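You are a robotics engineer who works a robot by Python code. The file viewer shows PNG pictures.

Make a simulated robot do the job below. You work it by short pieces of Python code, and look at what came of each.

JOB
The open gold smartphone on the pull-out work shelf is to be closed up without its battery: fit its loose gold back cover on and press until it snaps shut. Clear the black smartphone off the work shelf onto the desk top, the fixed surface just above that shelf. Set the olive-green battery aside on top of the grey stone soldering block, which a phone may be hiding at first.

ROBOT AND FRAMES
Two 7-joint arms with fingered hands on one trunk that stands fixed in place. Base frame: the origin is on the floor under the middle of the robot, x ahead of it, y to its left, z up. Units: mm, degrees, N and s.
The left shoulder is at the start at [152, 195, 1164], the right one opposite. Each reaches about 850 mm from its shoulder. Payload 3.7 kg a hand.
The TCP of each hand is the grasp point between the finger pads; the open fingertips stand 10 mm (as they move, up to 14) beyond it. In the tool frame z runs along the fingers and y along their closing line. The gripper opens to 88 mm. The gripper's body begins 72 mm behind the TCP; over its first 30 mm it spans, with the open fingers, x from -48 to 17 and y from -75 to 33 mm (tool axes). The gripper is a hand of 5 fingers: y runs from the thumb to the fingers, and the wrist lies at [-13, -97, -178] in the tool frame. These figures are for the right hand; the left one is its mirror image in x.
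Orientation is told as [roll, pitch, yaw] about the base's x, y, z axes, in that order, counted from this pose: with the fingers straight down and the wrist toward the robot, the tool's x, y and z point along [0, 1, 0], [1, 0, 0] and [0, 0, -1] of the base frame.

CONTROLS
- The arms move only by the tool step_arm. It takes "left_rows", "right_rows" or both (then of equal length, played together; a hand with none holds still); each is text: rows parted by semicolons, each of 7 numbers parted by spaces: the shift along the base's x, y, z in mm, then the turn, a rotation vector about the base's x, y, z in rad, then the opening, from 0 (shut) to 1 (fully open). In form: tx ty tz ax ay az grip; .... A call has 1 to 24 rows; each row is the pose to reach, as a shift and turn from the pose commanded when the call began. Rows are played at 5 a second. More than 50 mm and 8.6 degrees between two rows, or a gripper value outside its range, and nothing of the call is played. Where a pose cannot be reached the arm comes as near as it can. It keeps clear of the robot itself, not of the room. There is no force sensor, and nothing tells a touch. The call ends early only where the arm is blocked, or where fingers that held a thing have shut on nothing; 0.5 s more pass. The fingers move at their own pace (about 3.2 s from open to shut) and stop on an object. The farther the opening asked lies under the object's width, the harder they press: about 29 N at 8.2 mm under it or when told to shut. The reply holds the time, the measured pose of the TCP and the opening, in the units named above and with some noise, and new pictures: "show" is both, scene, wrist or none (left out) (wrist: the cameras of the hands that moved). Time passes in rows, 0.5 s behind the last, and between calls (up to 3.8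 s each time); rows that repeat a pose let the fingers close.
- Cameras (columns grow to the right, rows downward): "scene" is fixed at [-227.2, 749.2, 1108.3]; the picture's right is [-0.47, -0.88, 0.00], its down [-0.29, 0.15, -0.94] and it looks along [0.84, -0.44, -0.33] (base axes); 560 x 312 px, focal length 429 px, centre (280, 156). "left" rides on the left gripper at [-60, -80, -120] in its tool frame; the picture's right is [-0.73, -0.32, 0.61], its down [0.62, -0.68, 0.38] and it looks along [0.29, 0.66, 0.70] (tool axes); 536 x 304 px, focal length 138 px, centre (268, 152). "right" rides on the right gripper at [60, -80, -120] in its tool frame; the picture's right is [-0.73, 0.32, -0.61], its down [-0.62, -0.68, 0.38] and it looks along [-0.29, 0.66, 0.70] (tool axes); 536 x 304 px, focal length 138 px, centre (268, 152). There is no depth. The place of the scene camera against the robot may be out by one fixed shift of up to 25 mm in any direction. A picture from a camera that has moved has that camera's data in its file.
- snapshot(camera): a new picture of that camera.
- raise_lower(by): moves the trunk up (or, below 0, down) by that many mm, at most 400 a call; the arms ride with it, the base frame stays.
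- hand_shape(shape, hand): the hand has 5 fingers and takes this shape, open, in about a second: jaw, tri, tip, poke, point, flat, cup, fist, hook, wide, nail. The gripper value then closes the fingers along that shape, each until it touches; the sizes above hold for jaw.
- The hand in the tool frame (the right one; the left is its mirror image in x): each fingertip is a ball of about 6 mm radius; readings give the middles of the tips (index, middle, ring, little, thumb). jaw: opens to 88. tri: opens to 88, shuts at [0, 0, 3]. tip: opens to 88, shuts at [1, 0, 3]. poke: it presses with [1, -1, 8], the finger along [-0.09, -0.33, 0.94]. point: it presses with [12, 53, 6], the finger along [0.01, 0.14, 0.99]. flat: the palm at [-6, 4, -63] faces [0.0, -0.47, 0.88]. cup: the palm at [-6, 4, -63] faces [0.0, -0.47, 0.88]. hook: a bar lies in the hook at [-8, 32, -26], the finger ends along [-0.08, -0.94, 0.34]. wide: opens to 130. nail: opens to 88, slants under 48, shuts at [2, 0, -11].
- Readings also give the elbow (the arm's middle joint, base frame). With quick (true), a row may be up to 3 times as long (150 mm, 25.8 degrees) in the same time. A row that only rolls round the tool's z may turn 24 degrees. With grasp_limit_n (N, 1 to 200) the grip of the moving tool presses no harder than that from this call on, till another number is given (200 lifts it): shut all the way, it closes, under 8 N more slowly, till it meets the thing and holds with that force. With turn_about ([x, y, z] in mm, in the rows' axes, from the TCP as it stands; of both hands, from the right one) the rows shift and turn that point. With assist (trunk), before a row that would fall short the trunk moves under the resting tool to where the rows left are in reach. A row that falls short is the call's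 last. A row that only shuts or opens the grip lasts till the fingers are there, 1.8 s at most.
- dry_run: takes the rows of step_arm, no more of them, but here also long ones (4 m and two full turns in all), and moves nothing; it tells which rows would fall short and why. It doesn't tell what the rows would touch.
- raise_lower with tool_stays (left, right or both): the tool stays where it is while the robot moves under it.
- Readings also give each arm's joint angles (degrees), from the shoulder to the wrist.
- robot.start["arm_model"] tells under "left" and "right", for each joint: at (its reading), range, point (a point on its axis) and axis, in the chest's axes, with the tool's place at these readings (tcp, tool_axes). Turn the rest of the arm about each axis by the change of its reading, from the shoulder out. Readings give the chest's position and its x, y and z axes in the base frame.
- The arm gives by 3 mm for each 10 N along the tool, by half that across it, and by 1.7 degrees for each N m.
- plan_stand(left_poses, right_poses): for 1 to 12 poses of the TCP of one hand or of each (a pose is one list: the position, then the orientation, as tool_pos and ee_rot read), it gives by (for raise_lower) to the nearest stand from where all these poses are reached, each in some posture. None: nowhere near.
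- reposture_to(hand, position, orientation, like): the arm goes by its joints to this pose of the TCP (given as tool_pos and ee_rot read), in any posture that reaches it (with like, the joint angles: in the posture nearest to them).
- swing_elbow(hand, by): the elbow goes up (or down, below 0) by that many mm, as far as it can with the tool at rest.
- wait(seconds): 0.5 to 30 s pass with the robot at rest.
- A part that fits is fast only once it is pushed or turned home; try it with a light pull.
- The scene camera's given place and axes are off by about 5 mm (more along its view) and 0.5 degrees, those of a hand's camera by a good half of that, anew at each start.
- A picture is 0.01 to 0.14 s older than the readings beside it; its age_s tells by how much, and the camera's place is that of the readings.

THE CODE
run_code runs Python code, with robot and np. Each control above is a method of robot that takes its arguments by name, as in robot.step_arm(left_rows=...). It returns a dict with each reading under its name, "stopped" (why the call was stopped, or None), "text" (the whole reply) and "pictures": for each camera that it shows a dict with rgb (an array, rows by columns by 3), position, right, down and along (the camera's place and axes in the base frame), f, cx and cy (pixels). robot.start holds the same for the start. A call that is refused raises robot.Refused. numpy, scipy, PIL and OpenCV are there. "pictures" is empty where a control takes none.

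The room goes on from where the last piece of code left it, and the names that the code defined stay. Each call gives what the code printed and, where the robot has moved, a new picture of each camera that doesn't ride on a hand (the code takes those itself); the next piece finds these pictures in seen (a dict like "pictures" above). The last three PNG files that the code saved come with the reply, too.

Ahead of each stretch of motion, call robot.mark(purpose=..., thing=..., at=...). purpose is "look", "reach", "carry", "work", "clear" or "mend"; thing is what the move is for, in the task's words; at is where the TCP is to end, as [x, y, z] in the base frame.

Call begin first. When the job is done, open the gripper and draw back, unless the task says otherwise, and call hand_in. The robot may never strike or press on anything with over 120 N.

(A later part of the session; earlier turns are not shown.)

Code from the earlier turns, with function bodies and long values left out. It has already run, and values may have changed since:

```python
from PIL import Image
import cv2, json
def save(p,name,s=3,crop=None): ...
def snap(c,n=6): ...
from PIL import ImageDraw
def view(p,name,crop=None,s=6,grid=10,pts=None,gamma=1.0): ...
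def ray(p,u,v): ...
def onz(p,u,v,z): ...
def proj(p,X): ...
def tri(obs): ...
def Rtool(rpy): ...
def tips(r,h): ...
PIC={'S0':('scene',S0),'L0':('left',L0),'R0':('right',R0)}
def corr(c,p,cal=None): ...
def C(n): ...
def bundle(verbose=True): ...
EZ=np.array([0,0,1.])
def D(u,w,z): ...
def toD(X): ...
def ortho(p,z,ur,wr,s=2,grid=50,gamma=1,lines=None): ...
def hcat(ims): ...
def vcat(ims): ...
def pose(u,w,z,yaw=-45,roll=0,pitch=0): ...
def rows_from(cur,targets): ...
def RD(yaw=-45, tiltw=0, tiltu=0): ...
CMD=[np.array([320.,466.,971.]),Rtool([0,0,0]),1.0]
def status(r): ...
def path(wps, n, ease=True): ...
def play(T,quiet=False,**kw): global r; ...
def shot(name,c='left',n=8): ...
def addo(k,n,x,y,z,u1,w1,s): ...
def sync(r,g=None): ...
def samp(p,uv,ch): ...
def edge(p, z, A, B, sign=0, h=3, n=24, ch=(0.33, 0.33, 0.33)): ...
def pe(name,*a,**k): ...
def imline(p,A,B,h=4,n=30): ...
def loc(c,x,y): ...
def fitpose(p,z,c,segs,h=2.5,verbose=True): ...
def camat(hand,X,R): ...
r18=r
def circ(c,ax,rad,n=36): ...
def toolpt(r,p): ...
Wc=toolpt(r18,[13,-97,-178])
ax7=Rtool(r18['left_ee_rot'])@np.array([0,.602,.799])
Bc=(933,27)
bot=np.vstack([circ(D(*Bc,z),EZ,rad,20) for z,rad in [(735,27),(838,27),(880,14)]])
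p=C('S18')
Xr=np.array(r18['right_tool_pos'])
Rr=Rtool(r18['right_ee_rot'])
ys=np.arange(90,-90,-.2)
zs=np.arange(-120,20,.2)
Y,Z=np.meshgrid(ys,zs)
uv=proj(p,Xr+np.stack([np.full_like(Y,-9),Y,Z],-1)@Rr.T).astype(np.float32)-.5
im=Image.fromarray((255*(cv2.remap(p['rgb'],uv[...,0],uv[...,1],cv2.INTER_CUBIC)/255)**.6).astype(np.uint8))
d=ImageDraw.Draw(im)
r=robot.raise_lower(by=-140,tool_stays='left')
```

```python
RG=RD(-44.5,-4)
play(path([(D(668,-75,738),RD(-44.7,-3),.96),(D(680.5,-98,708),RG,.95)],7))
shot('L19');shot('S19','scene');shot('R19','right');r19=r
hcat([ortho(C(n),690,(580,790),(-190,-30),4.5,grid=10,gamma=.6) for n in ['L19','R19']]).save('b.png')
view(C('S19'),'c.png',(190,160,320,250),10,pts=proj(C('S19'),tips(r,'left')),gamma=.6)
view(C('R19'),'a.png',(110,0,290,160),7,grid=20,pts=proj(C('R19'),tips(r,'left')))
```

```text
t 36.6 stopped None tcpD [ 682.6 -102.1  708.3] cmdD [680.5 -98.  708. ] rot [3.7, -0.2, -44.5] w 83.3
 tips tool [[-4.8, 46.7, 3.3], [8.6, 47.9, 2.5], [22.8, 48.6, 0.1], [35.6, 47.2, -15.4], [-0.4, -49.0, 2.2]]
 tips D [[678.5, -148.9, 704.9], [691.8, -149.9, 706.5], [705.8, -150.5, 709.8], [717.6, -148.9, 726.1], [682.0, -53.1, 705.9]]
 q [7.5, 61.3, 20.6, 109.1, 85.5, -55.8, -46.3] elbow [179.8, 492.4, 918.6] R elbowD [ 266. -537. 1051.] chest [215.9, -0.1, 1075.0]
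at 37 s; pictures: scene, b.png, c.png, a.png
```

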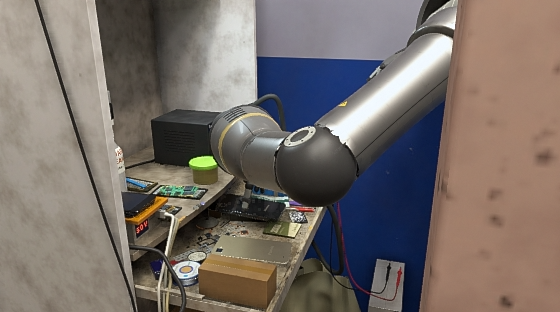

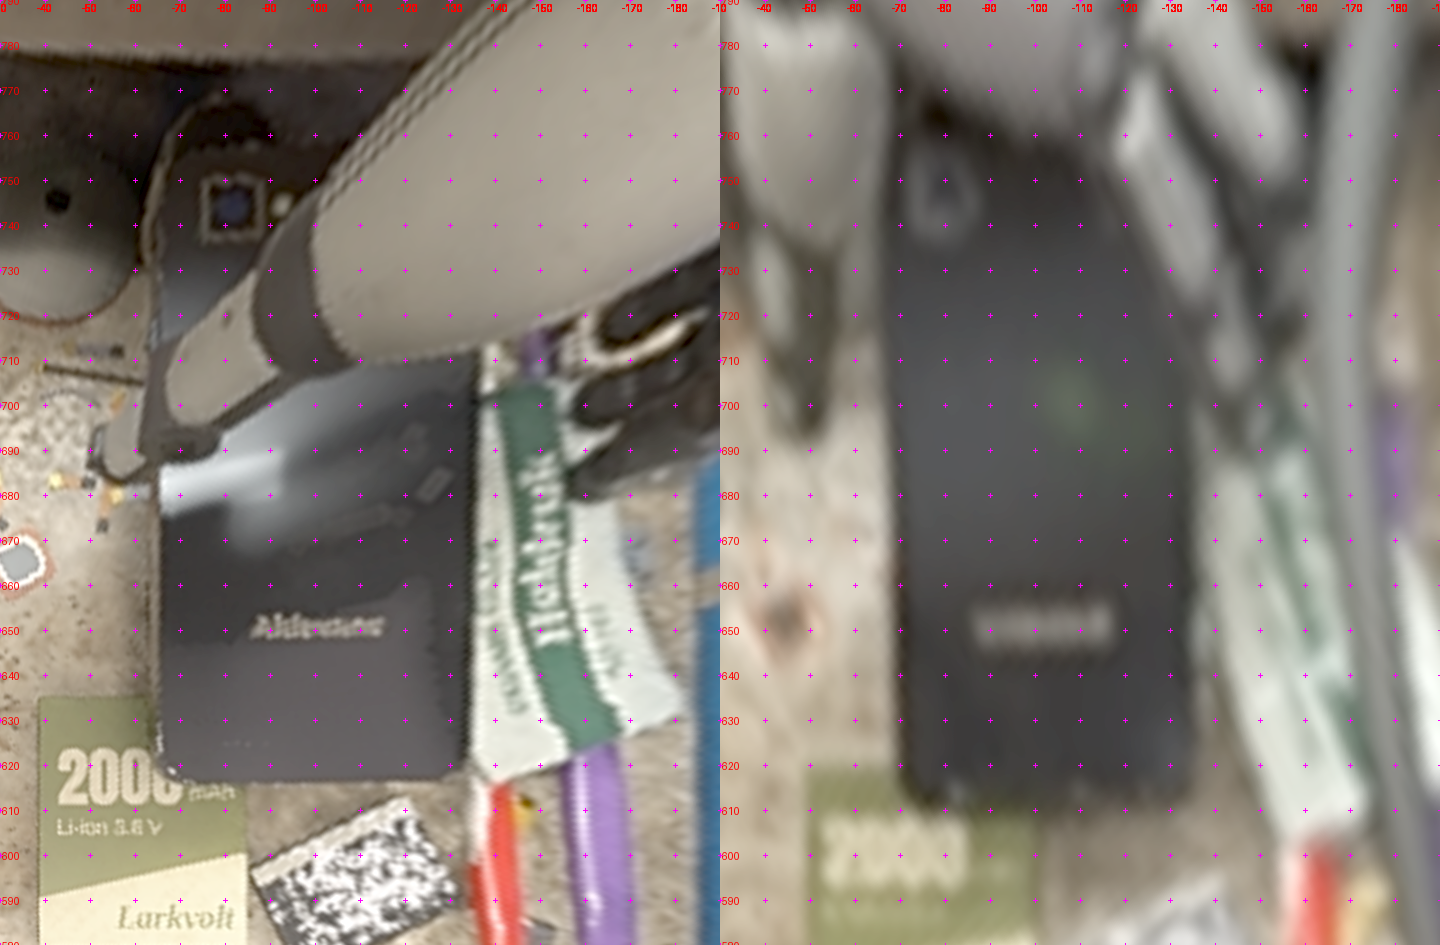

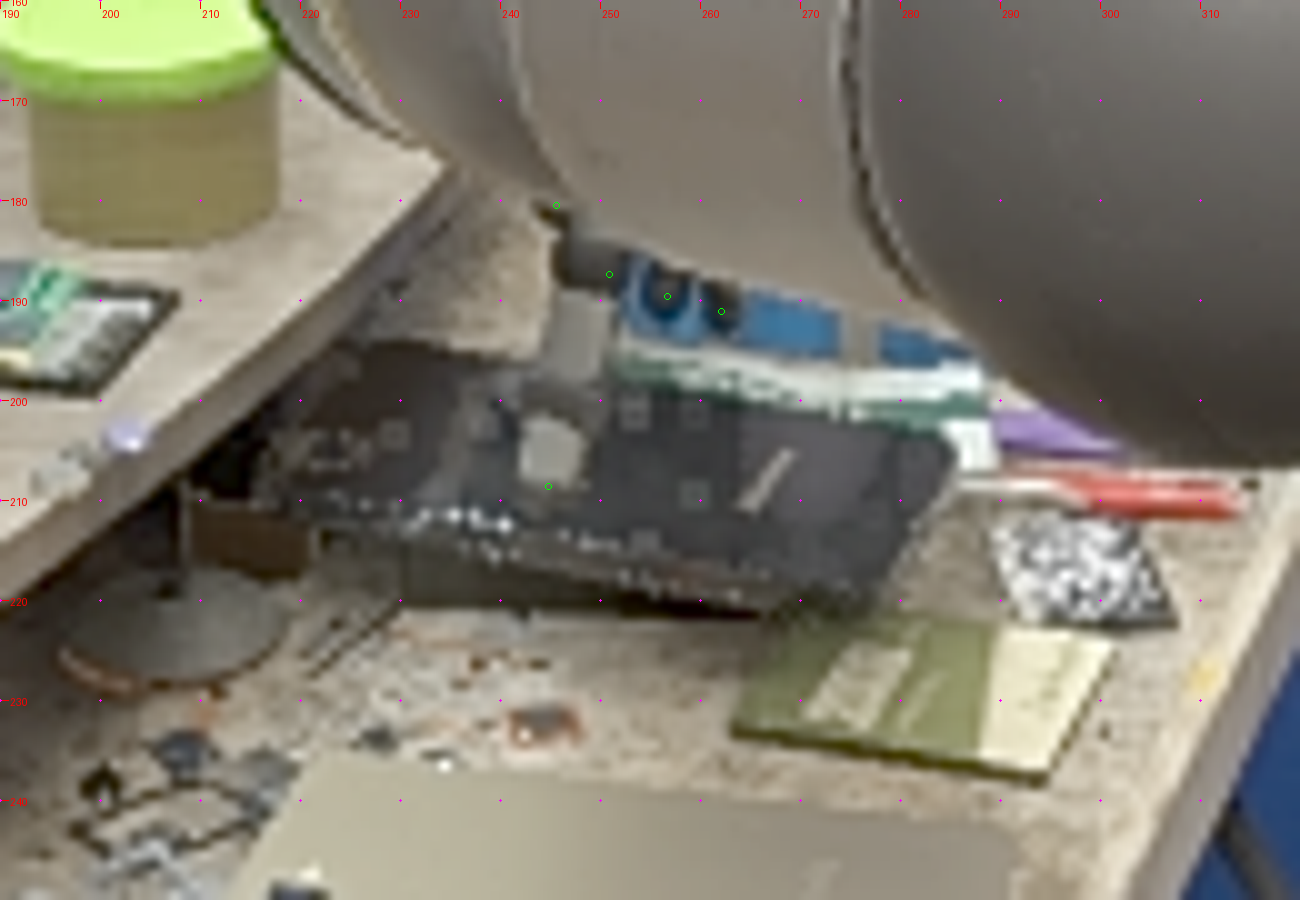

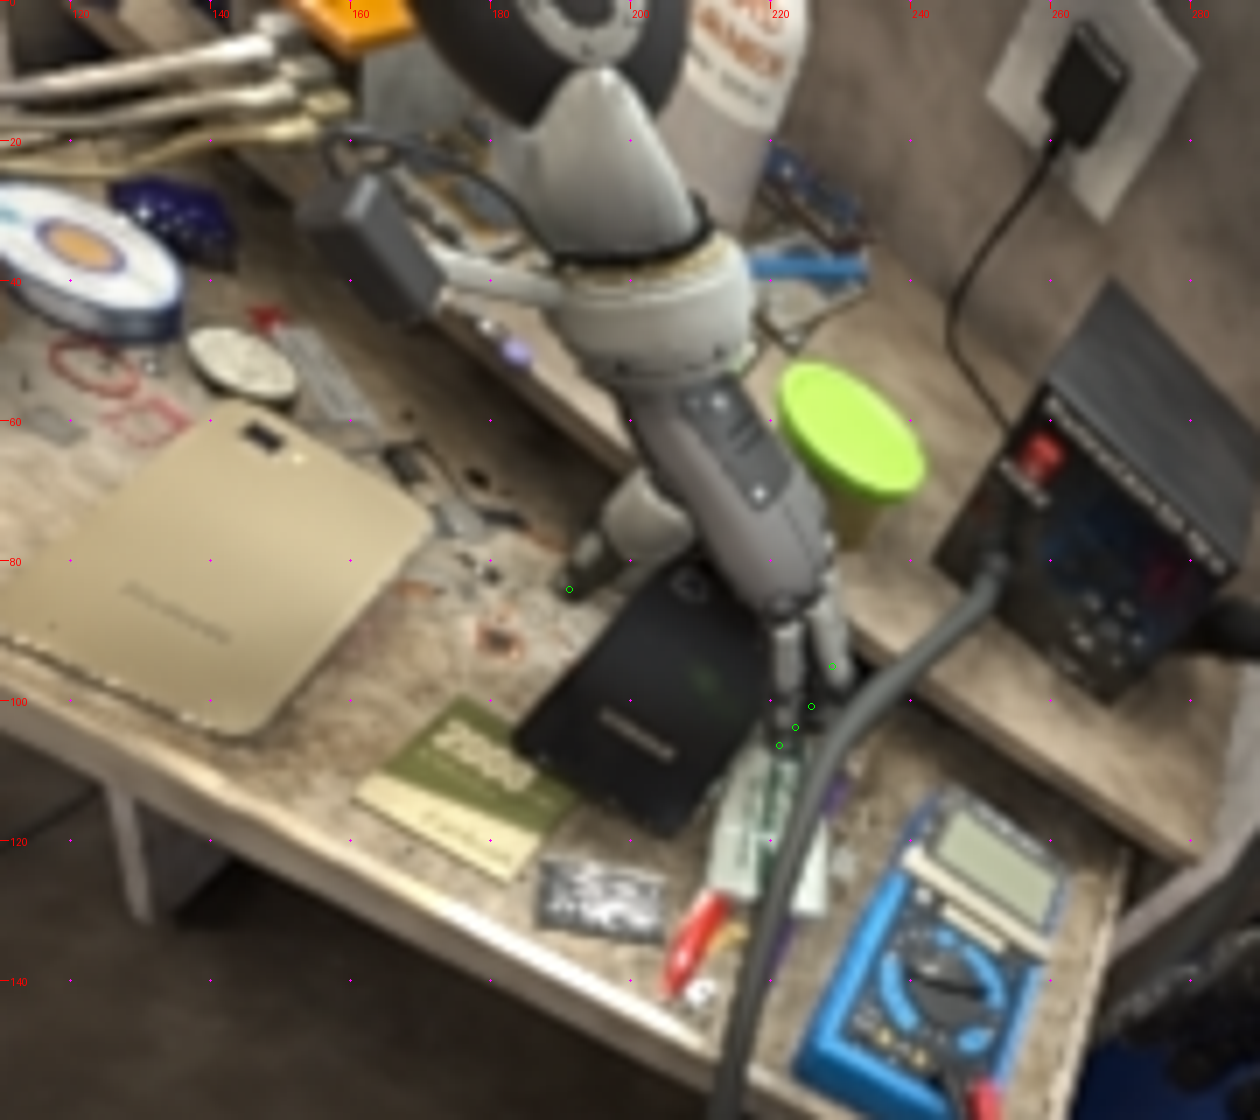

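```python
RG=RD(-45.4,-4);G=D(679,-97.4,687.6)
play(path([(G,RG,0.95)],3)+[(G,RG,0.68)]*2,grasp_limit_n=20)
shot('L20');shot('S20','scene');shot('R20','right');r20=r
hcat([ortho(C(n),689.5,(580,790),(-190,-30),4.5,grid=10,gamma=.6) for n in ['L19','L20']]).save('b.png')
view(C('S20'),'c.png',(190,160,320,250),10,pts=proj(C('S20'),tips(r,'left')),gamma=.5)
view(C('R20'),'a.png',(160,50,270,150),10,grid=20,pts=proj(C('R20'),tips(r,'left')),gamma=.7)
```

```text
t 38.9 stopped None tcpD [677.3 -98.6 689.2] cmdD [679.  -97.4 687.6] rot [4.0, -0.3, -45.3] w 69.9
 tips tool [[-5.5, 37.0, 3.5], [8.5, 37.4, 3.0], [22.7, 35.5, 0.3], [36.6, 34.4, -9.5], [0.6, -41.8, 2.7]]
 tips D [[671.9, -135.6, 685.5], [685.8, -136.1, 687.0], [699.8, -134.3, 690.7], [713.0, -133.2, 701.4], [678.3, -56.9, 686.3]]
 q [7.9, 60.0, 18.3, 107.7, 85.2, -54.4, -49.2] elbow [176.3, 490.0, 911.7] R elbowD [ 266. -537. 1051.] chest [215.6, -0.3, 1075.1]
at 52 s; pictures: scene, b.png, c.png, a.png
```

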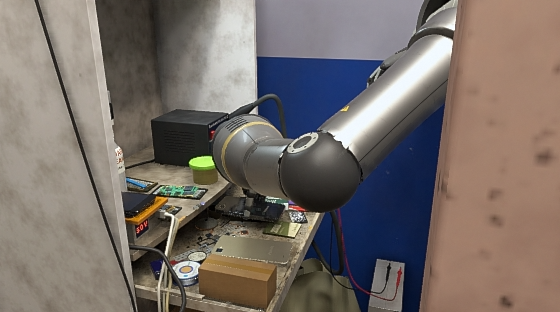

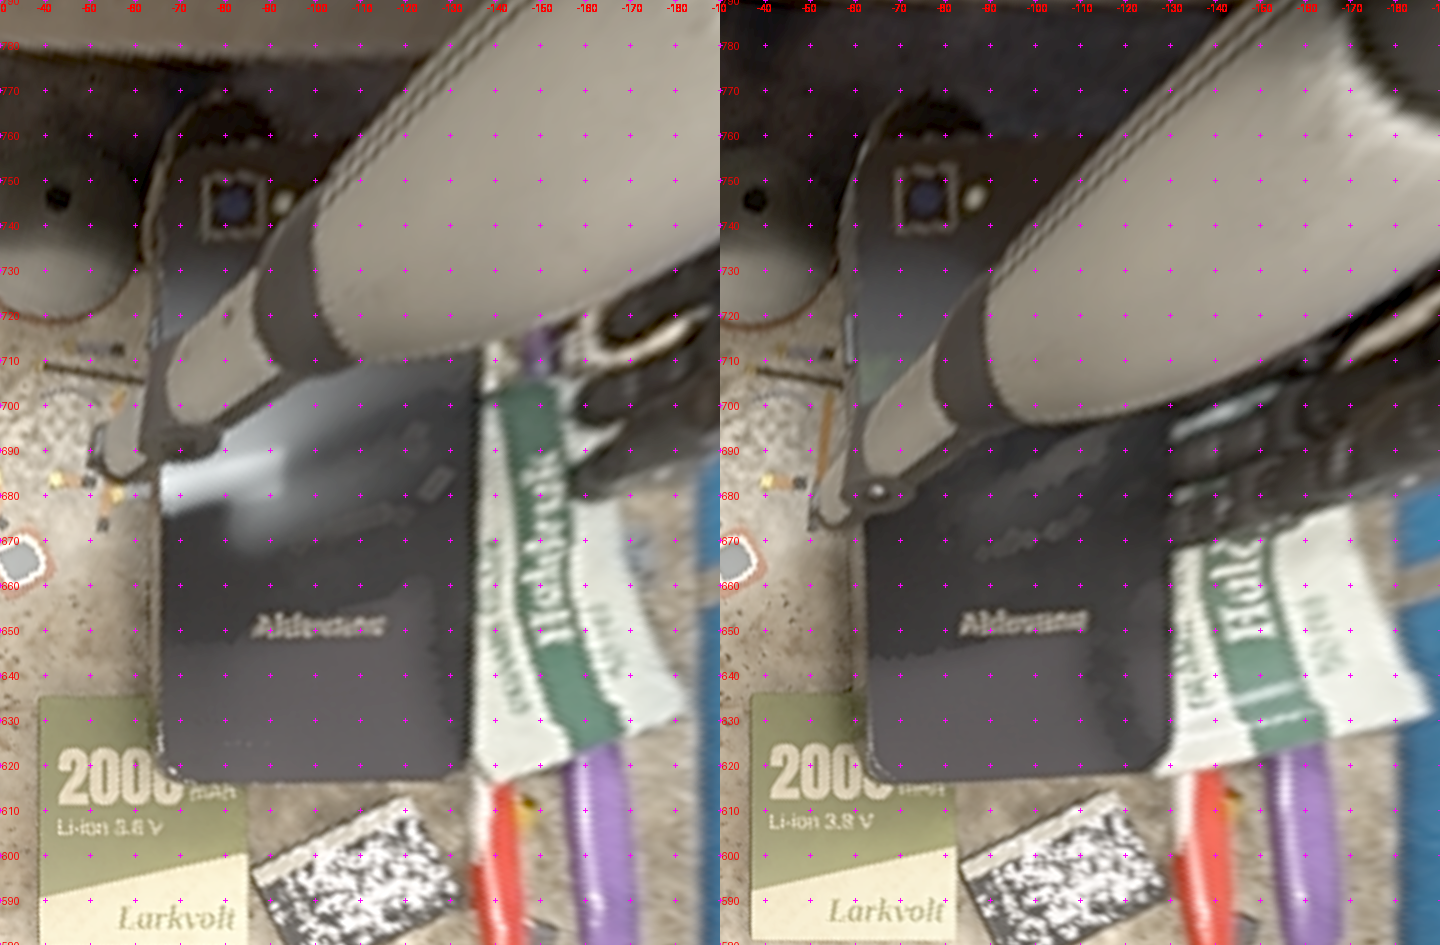

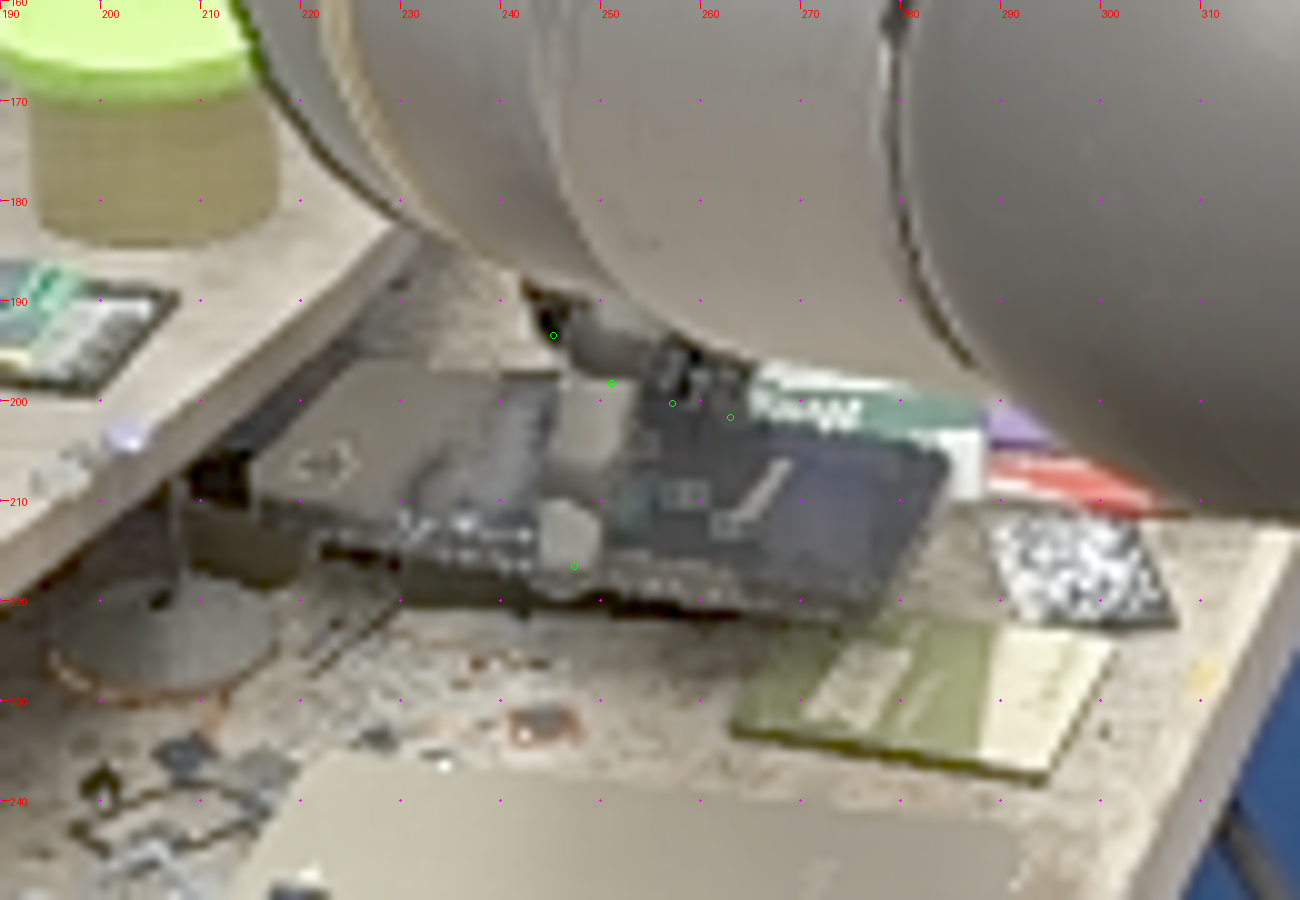

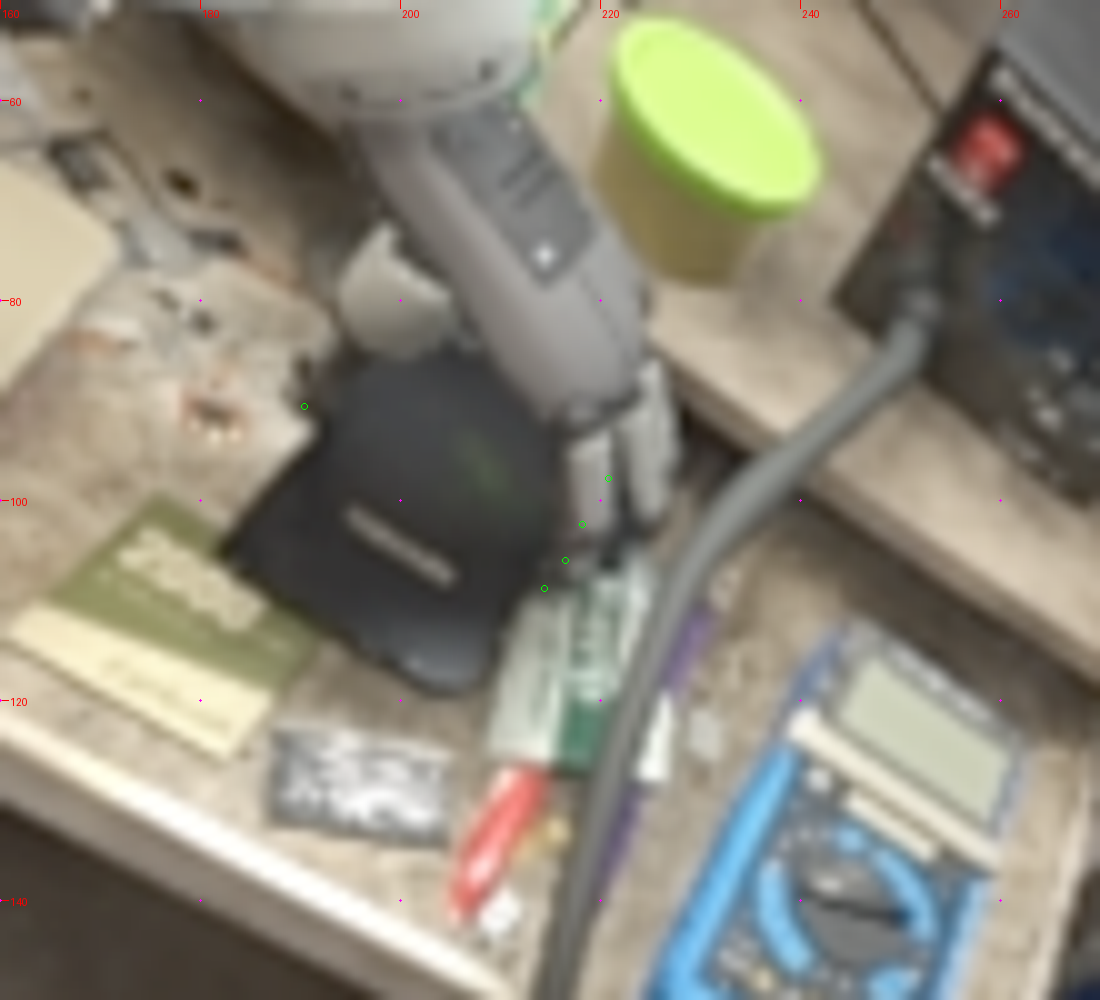

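```python
shot('L21',n=1);shot('S21','scene',n=1)
def crop(n,c,s,g=.6):
    a=(255*(PIC[n][1]['rgb']/255.)**g).astype(np.uint8);im=Image.fromarray(a).crop(c);return im.resize((im.width*s,im.height*s),Image.BICUBIC)
vcat([crop(n,(190,185,330,235),10) for n in ['S19','S20','S21']]).save('a.png')
hcat([crop(n,(220,80,340,250),5,.7) for n in ['L19','L20','L21']]).save('b.png')
```

```text
at 57 s; pictures: a.png, b.png
```

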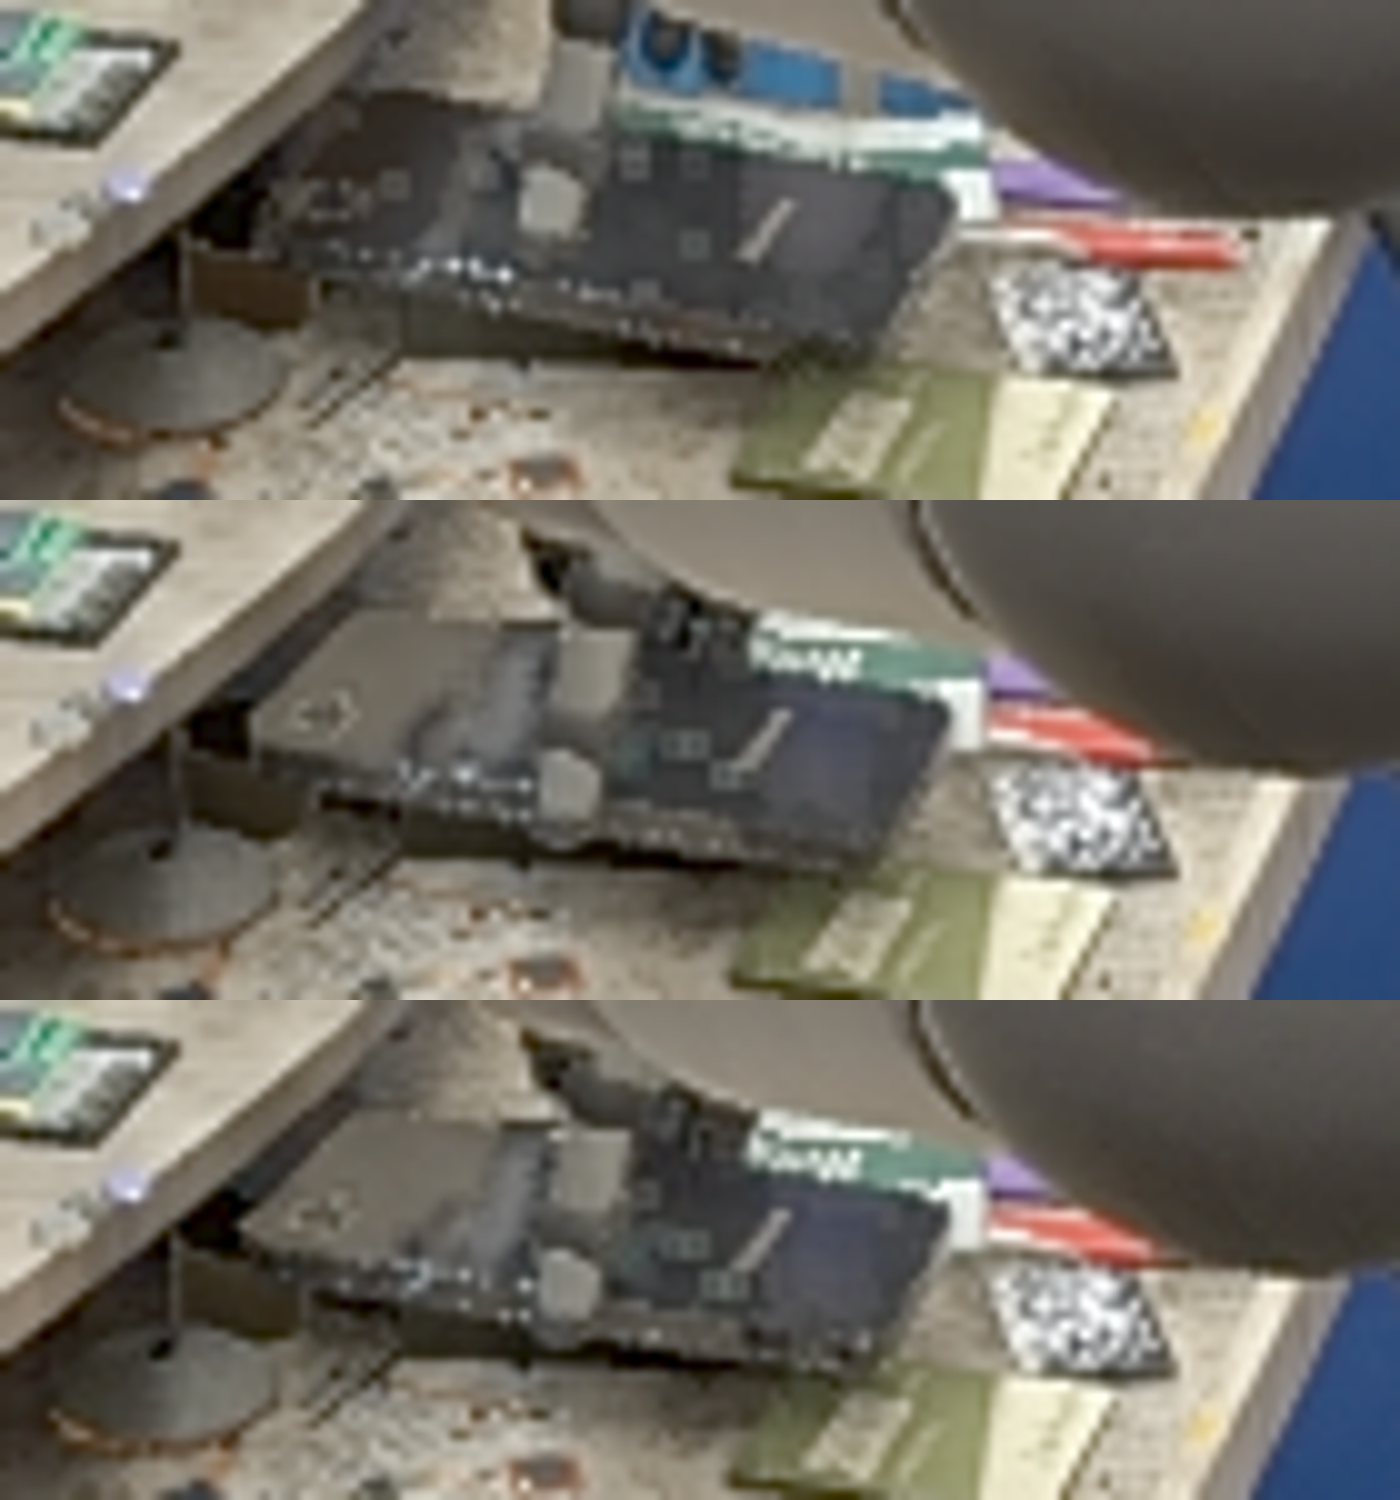

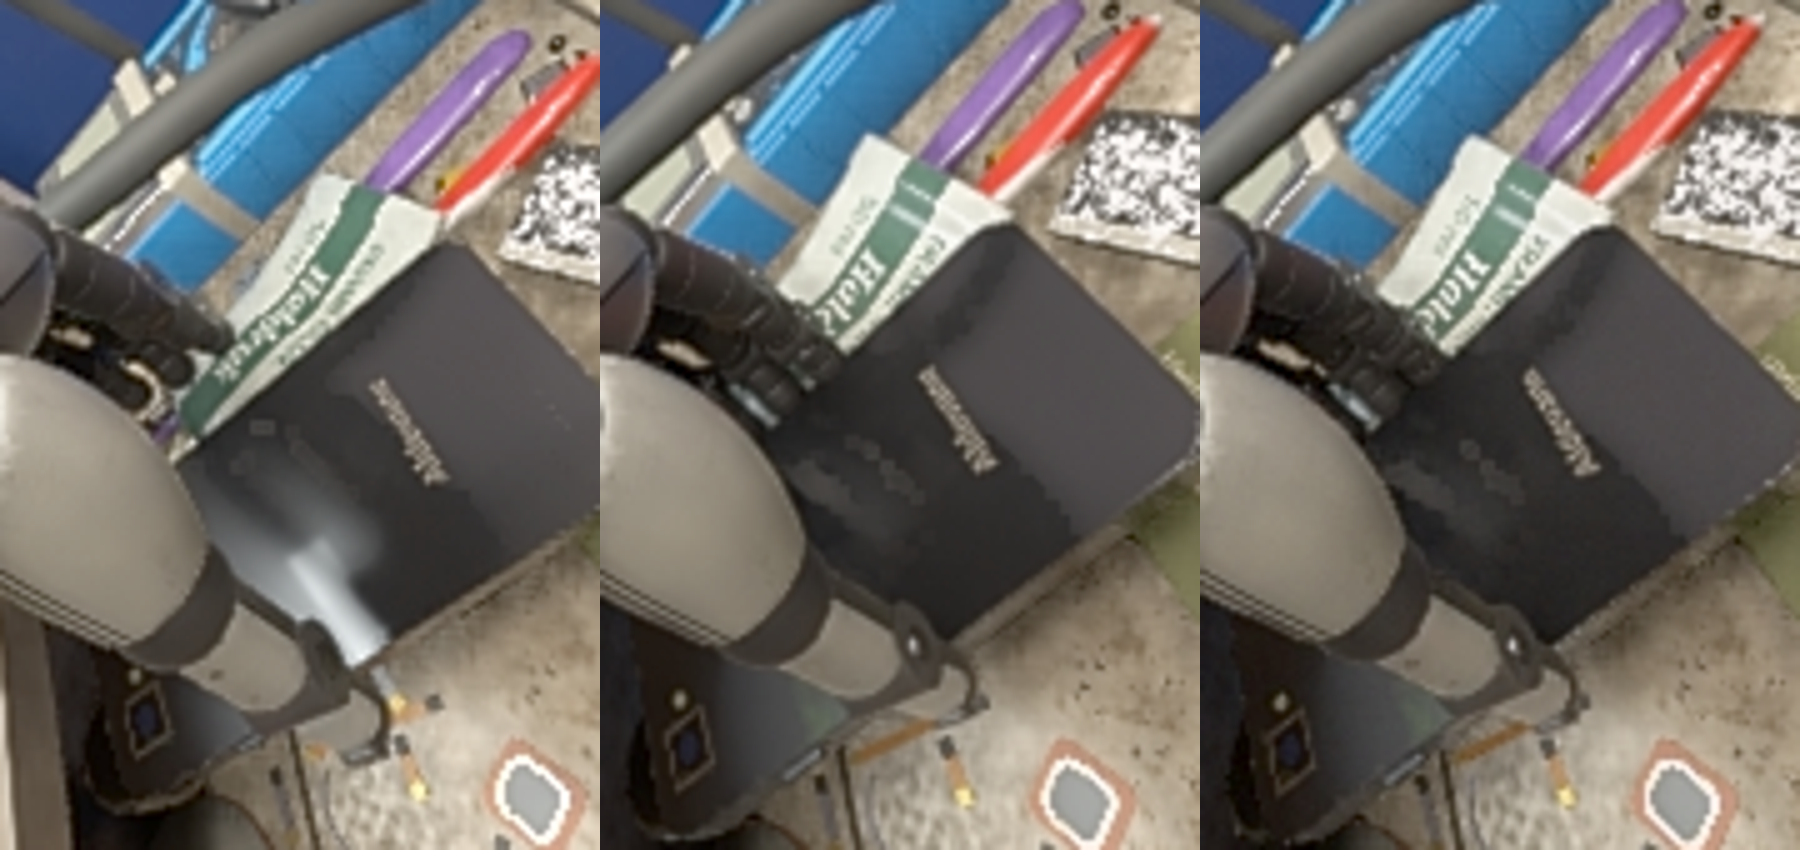

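```python
def keep(r,tag):
    for c,k in (('scene','S'),('left','L')):
        if c in r['pictures']: PIC[k+tag]=(c,r['pictures'][c])
robot.mark(purpose='carry',thing='black smartphone',at=D(894,-99,743).round(0).tolist())
play(path([(D(678,-97.4,695),RG,.68),(D(665,-96,699),RG,.68),(D(650,-94,702),RG,.68)],6),show='both');keep(r,'22');r22=r
vcat([crop(n,(190,175,330,235),9) for n in ['S19','S22']]).save('a.png')
hcat([crop(n,(220,80,350,260),6,.7) for n in ['L21','L22']]).save('b.png')
```

```text
t 59.0 stopped stopped in row 6 (left hand): the held thing left the tool; the commanded pose is now the measured one tcpD [651.  -94.8 703. ] cmdD [650. -94. 702.] rot [3.9, -0.2, -45.3] w 33.7
 tips tool [[-4.1, 22.9, 3.4], [9.1, 25.3, 3.1], [22.1, 24.8, -0.1], [35.7, 27.2, -9.7], [0.6, -22.4, 2.9]]
 tips D [[647.0, -117.6, 699.4], [660.1, -120.1, 700.6], [672.9, -119.7, 704.7], [685.8, -122.1, 715.2], [651.9, -72.4, 700.1]]
 q [1.2, 58.1, 24.7, 114.7, 82.8, -55.5, -45.4] elbow [153.7, 482.9, 914.4] R elbowD [ 266. -537. 1051.] chest [215.8, -0.1, 1075.1]
time_s: 59.0
left_tool_pos: [527.3, 393.3, 703.0]
left_ee_rot: [3.9, -0.2, -45.3]
left_width: 33.7
left_shape: jaw
left_fingertips: [[-4.1, 22.9, 3.4], [9.1, 25.3, 3.1], [22.1, 24.8, -0.1], [35.7, 27.2, -9.7], [0.6, -22.4, 2.9]]
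left_joint angles: [1.2, 58.1, 24.7, 114.7, 82.8, -55.5, -45.4]
left_elbow: [153.7, 482.9, 914.4]
right_tool_pos: [457.0, 124.7, 914.7]
right_ee_rot: [0.2, -0.2, 35.1]
right_width: 87.9
right_shape: jaw
right_fingertips: [[5.1, 49.8, 2.0], [-8.8, 50.5, 2.6], [-23.4, 50.2, 0.3], [-35.8, 47.9, -16.1], [0.3, -50.0, 1.4]]
right_joint angles: [125.6, 4.3, -82.5, 135.5, -124.0, 99.1, -89.1]
right_elbow: [567.6, -191.3, 1051.3]
left joints allow a turn about the tool's z of: [170.0, -210.0]
trunk travel left (down, up): [-92.0, 324.0]
chest position: [215.8, -0.1, 1075.1]
chest axes: [[0.7875, 0.0, -0.6163], [0.0, 1.0, 0.0], [0.6163, 0.0, 0.7875]]
stopped in row 6 (left hand): the held thing left the tool; the commanded pose is now the measured one
at 59 s; pictures: scene, a.png, b.png
```

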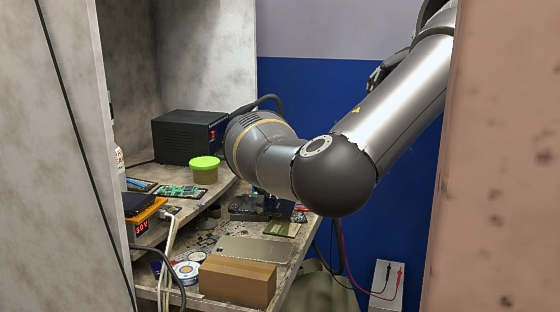

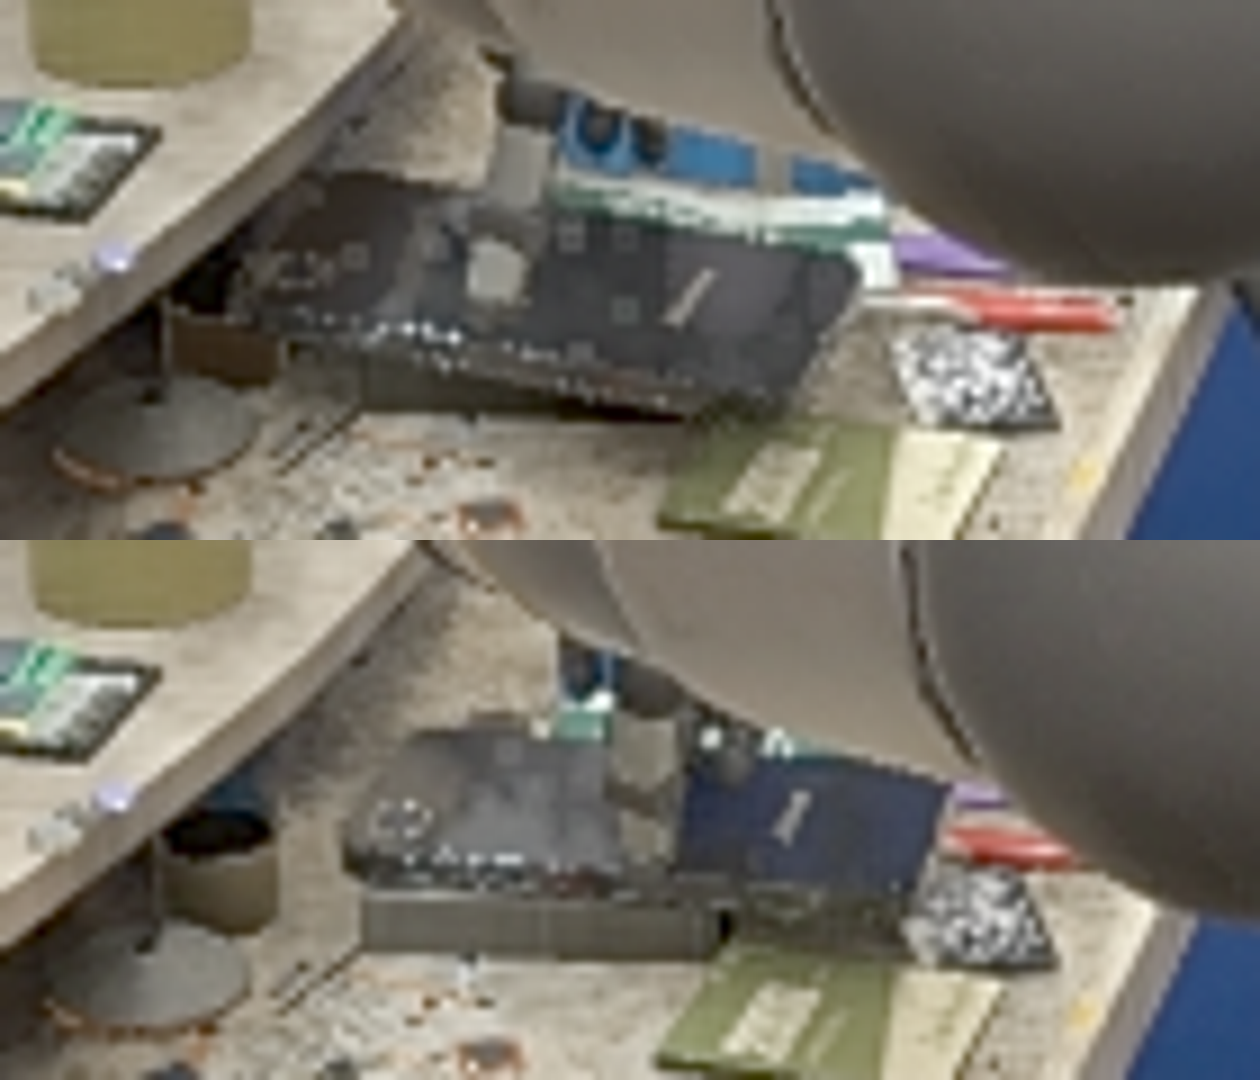

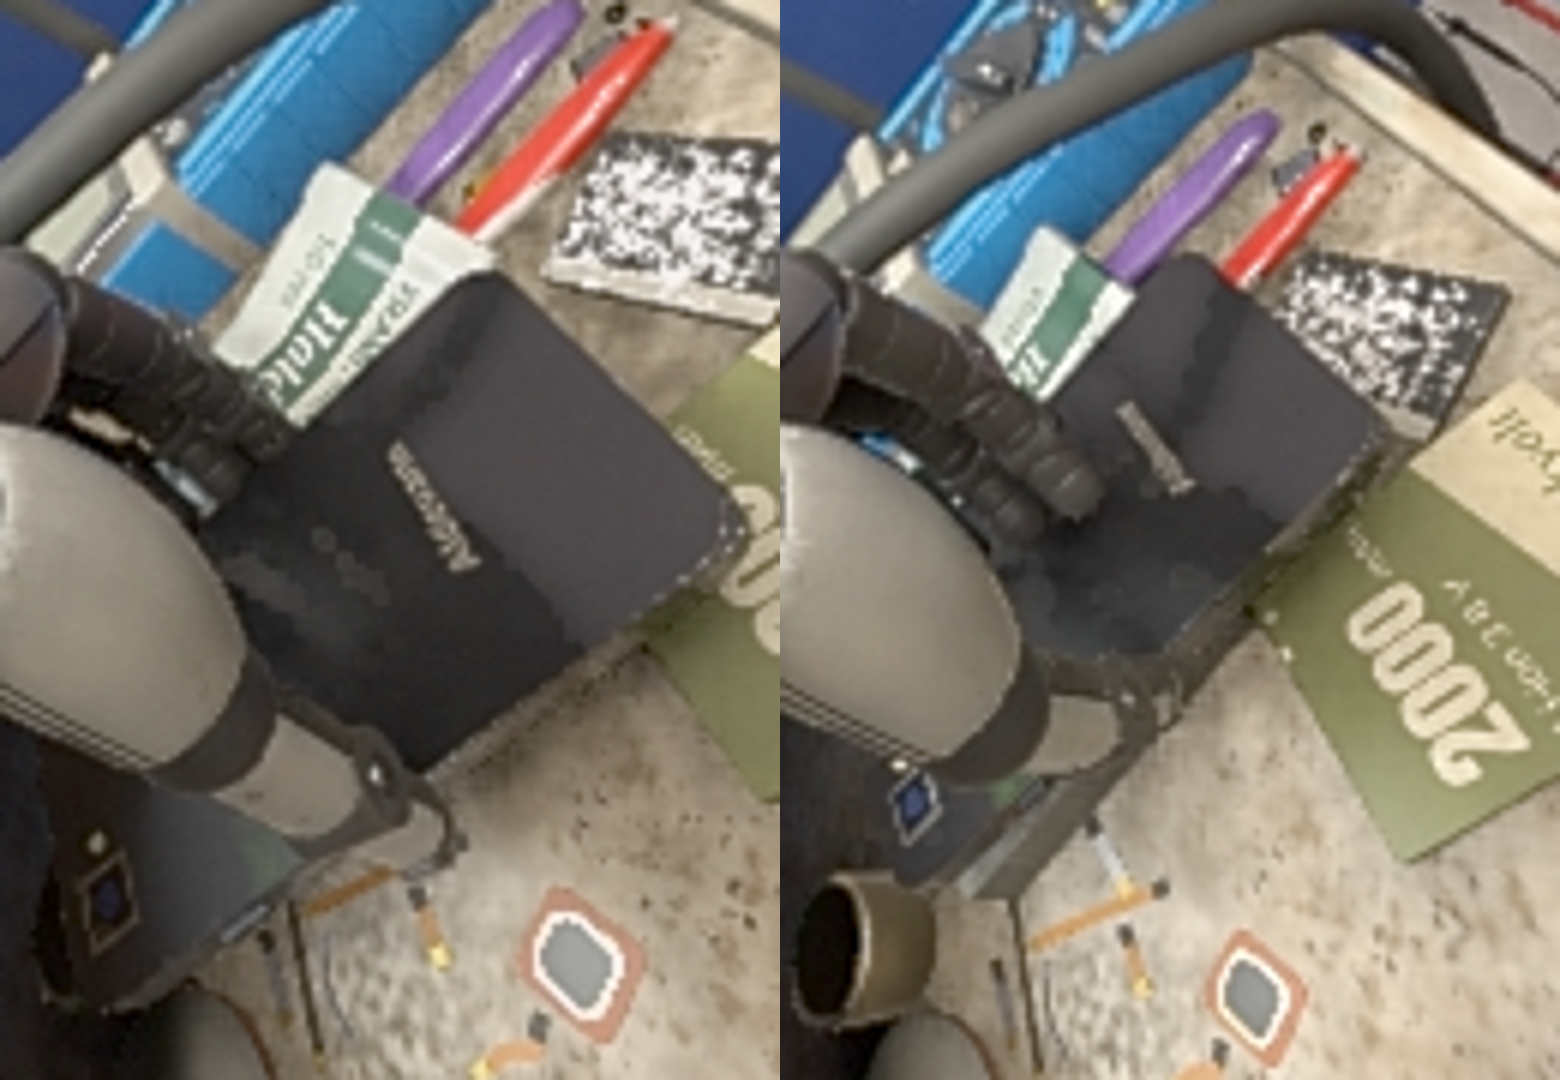

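```python
sync(r22,.68)
shot('L23',n=4);shot('S23','scene',n=4);shot('R23','right',n=4)
hcat([ortho(C(n),689.5,(560,790),(-200,-30),3,grid=10,gamma=.55) for n in ['S23','L23','R23']]).save('b.png')
view(C('S23'),'c.png',(200,180,320,240),12,gamma=.5)
view(C('L23'),'a.png',(220,80,350,260),7,gamma=.55)
```

```text
at 59 s; pictures: b.png, c.png, a.png
```

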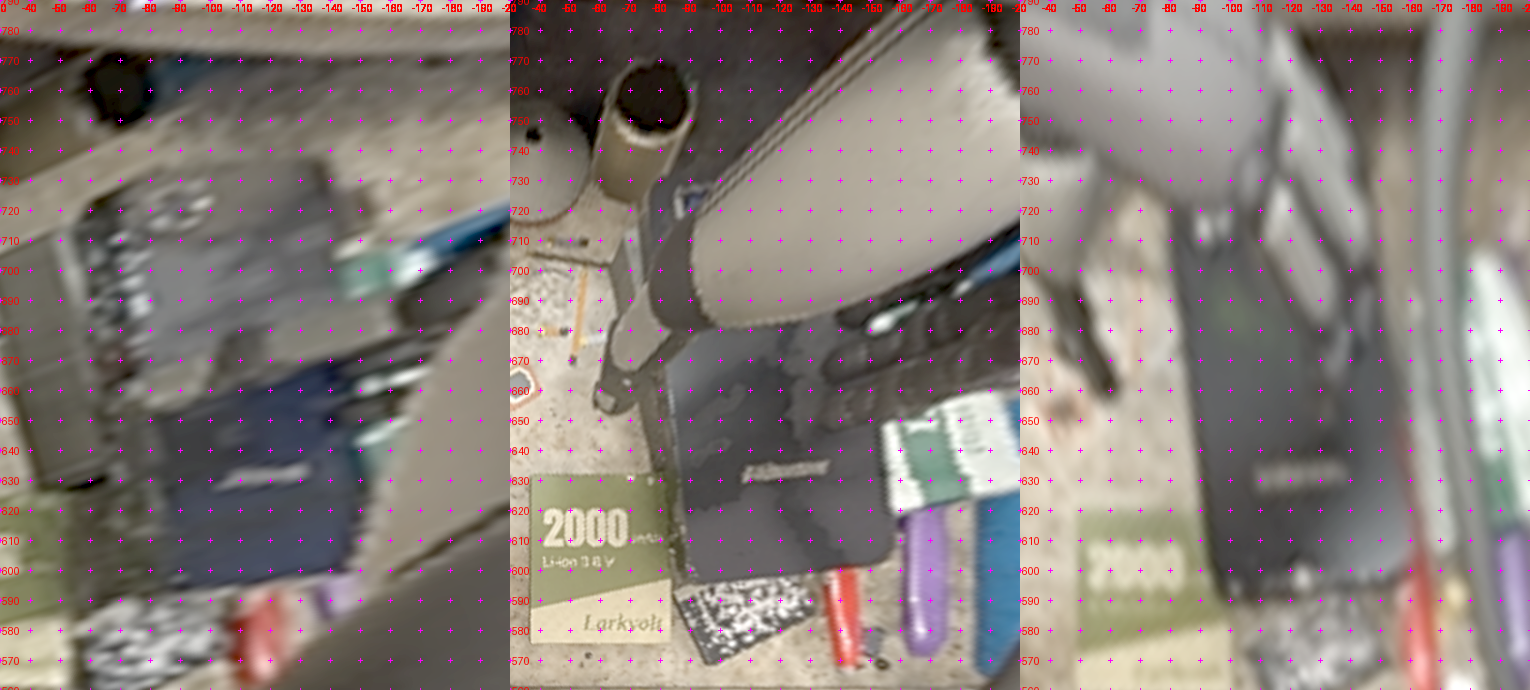

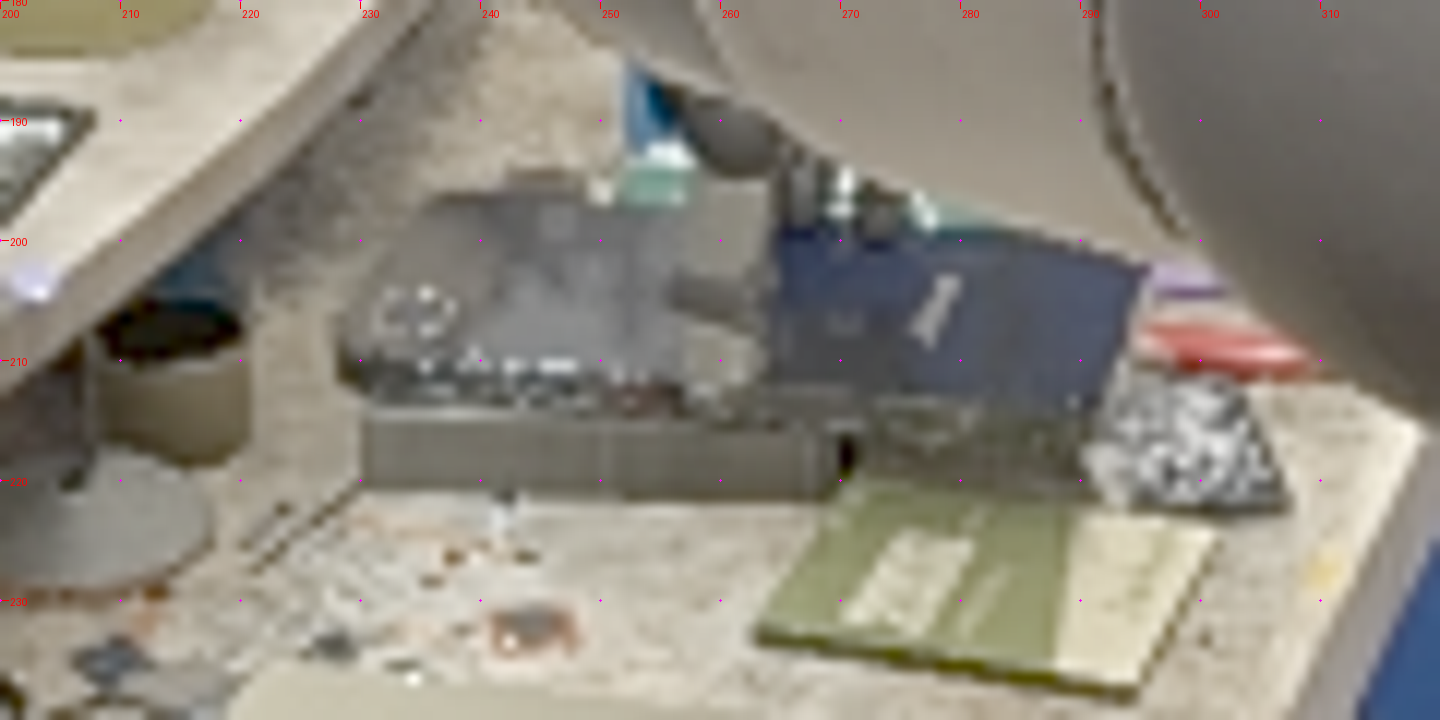

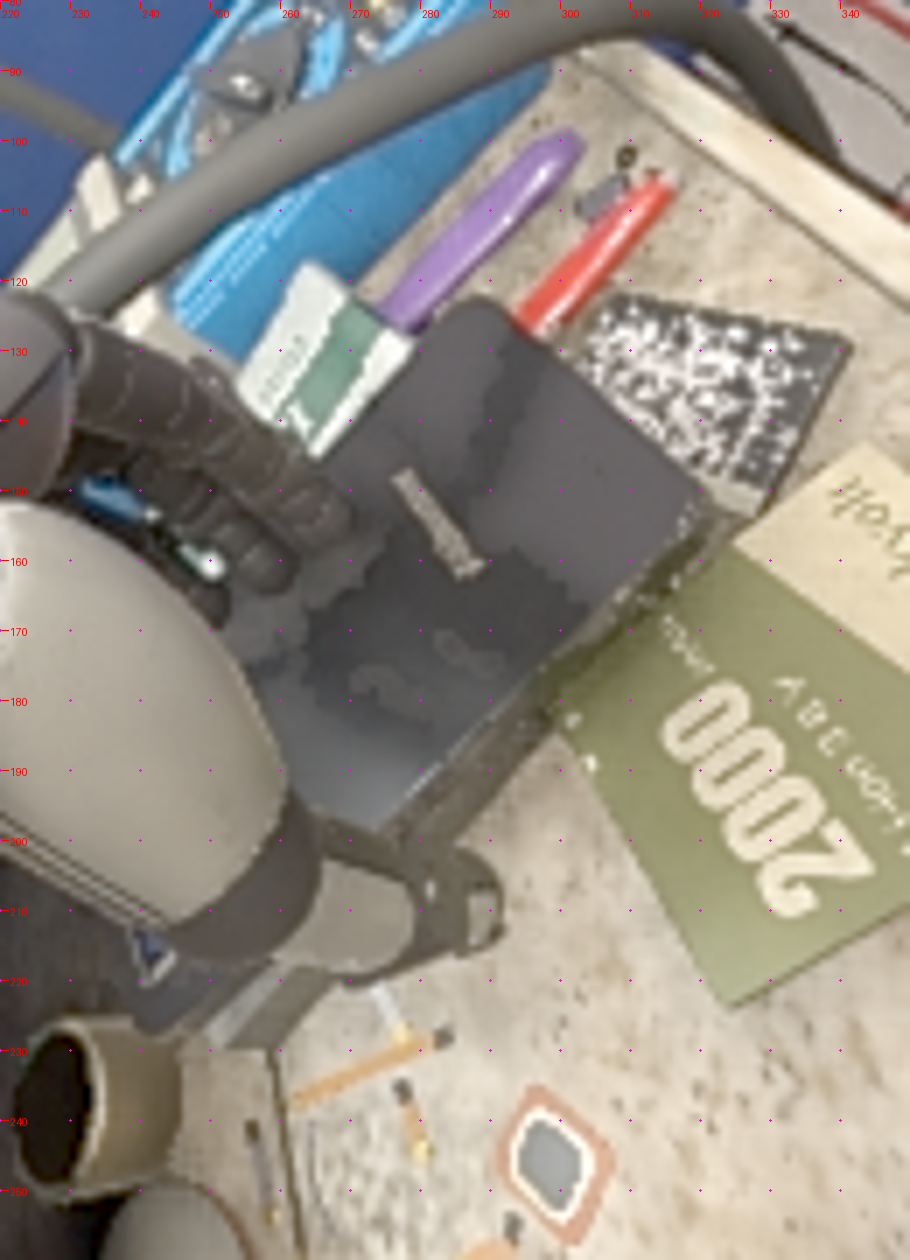

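```python
def trio(z,*obs):
    X,e=tri([(C(n),*proj(C(n),D(u,w,z))) for n,u,w in obs]);return toD(X).round(1),[q.tolist() for q in e]
print('logo',trio(689.5,('S23',631.5,-117.5),('L23',633,-122),('R23',631,-123.5)))
print('cam',trio(689.5,('S23',722,-89),('L23',723,-91),('R23',714,-94)))
print('cam before',trio(690,('L19',744,-81.5),('R19',745,-80),('L20',745,-76)))
A=onz(C('S23'),230,220.8,660.5);B=onz(C('S23'),269.5,221.7,660.5);print(toD(A),toD(B))
for z in (676,677,678,679): print(z,proj(C('S23'),[A+(z-660.5)*EZ,B+(z-660.5)*EZ]).round(1).tolist())
hcat([ortho(C(n),687,(580,760),(-200,-50),3.5,grid=10,gamma=.5) for n in ['S23','L23','R23']]).save('b.png')
view(C('R23'),'a.png',(170,65,260,145),12,gamma=.55)
```

```text
logo (array([ 633.6, -123.5,  686.8]), [[-0.0, -0.2], [0.5, 0.2], [0.1, -0.0]])
cam (array([722.9, -92.5, 686.3]), [[0.3, 0.6], [1.7, -1.1], [0.5, -1.1]])
cam before (array([746.6, -79.6, 688.3]), [[0.0, 2.5], [-0.1, 0.1], [-0.2, -2.7]])
[726.541 -74.332 660.5  ] [643.432 -95.15  660.5  ]
676 [[229.7, 214.3], [269.4, 215.2]]
677 [[229.7, 213.9], [269.4, 214.8]]
678 [[229.6, 213.5], [269.4, 214.4]]
679 [[229.6, 213.1], [269.4, 214.0]]
at 59 s; pictures: b.png, a.png
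```

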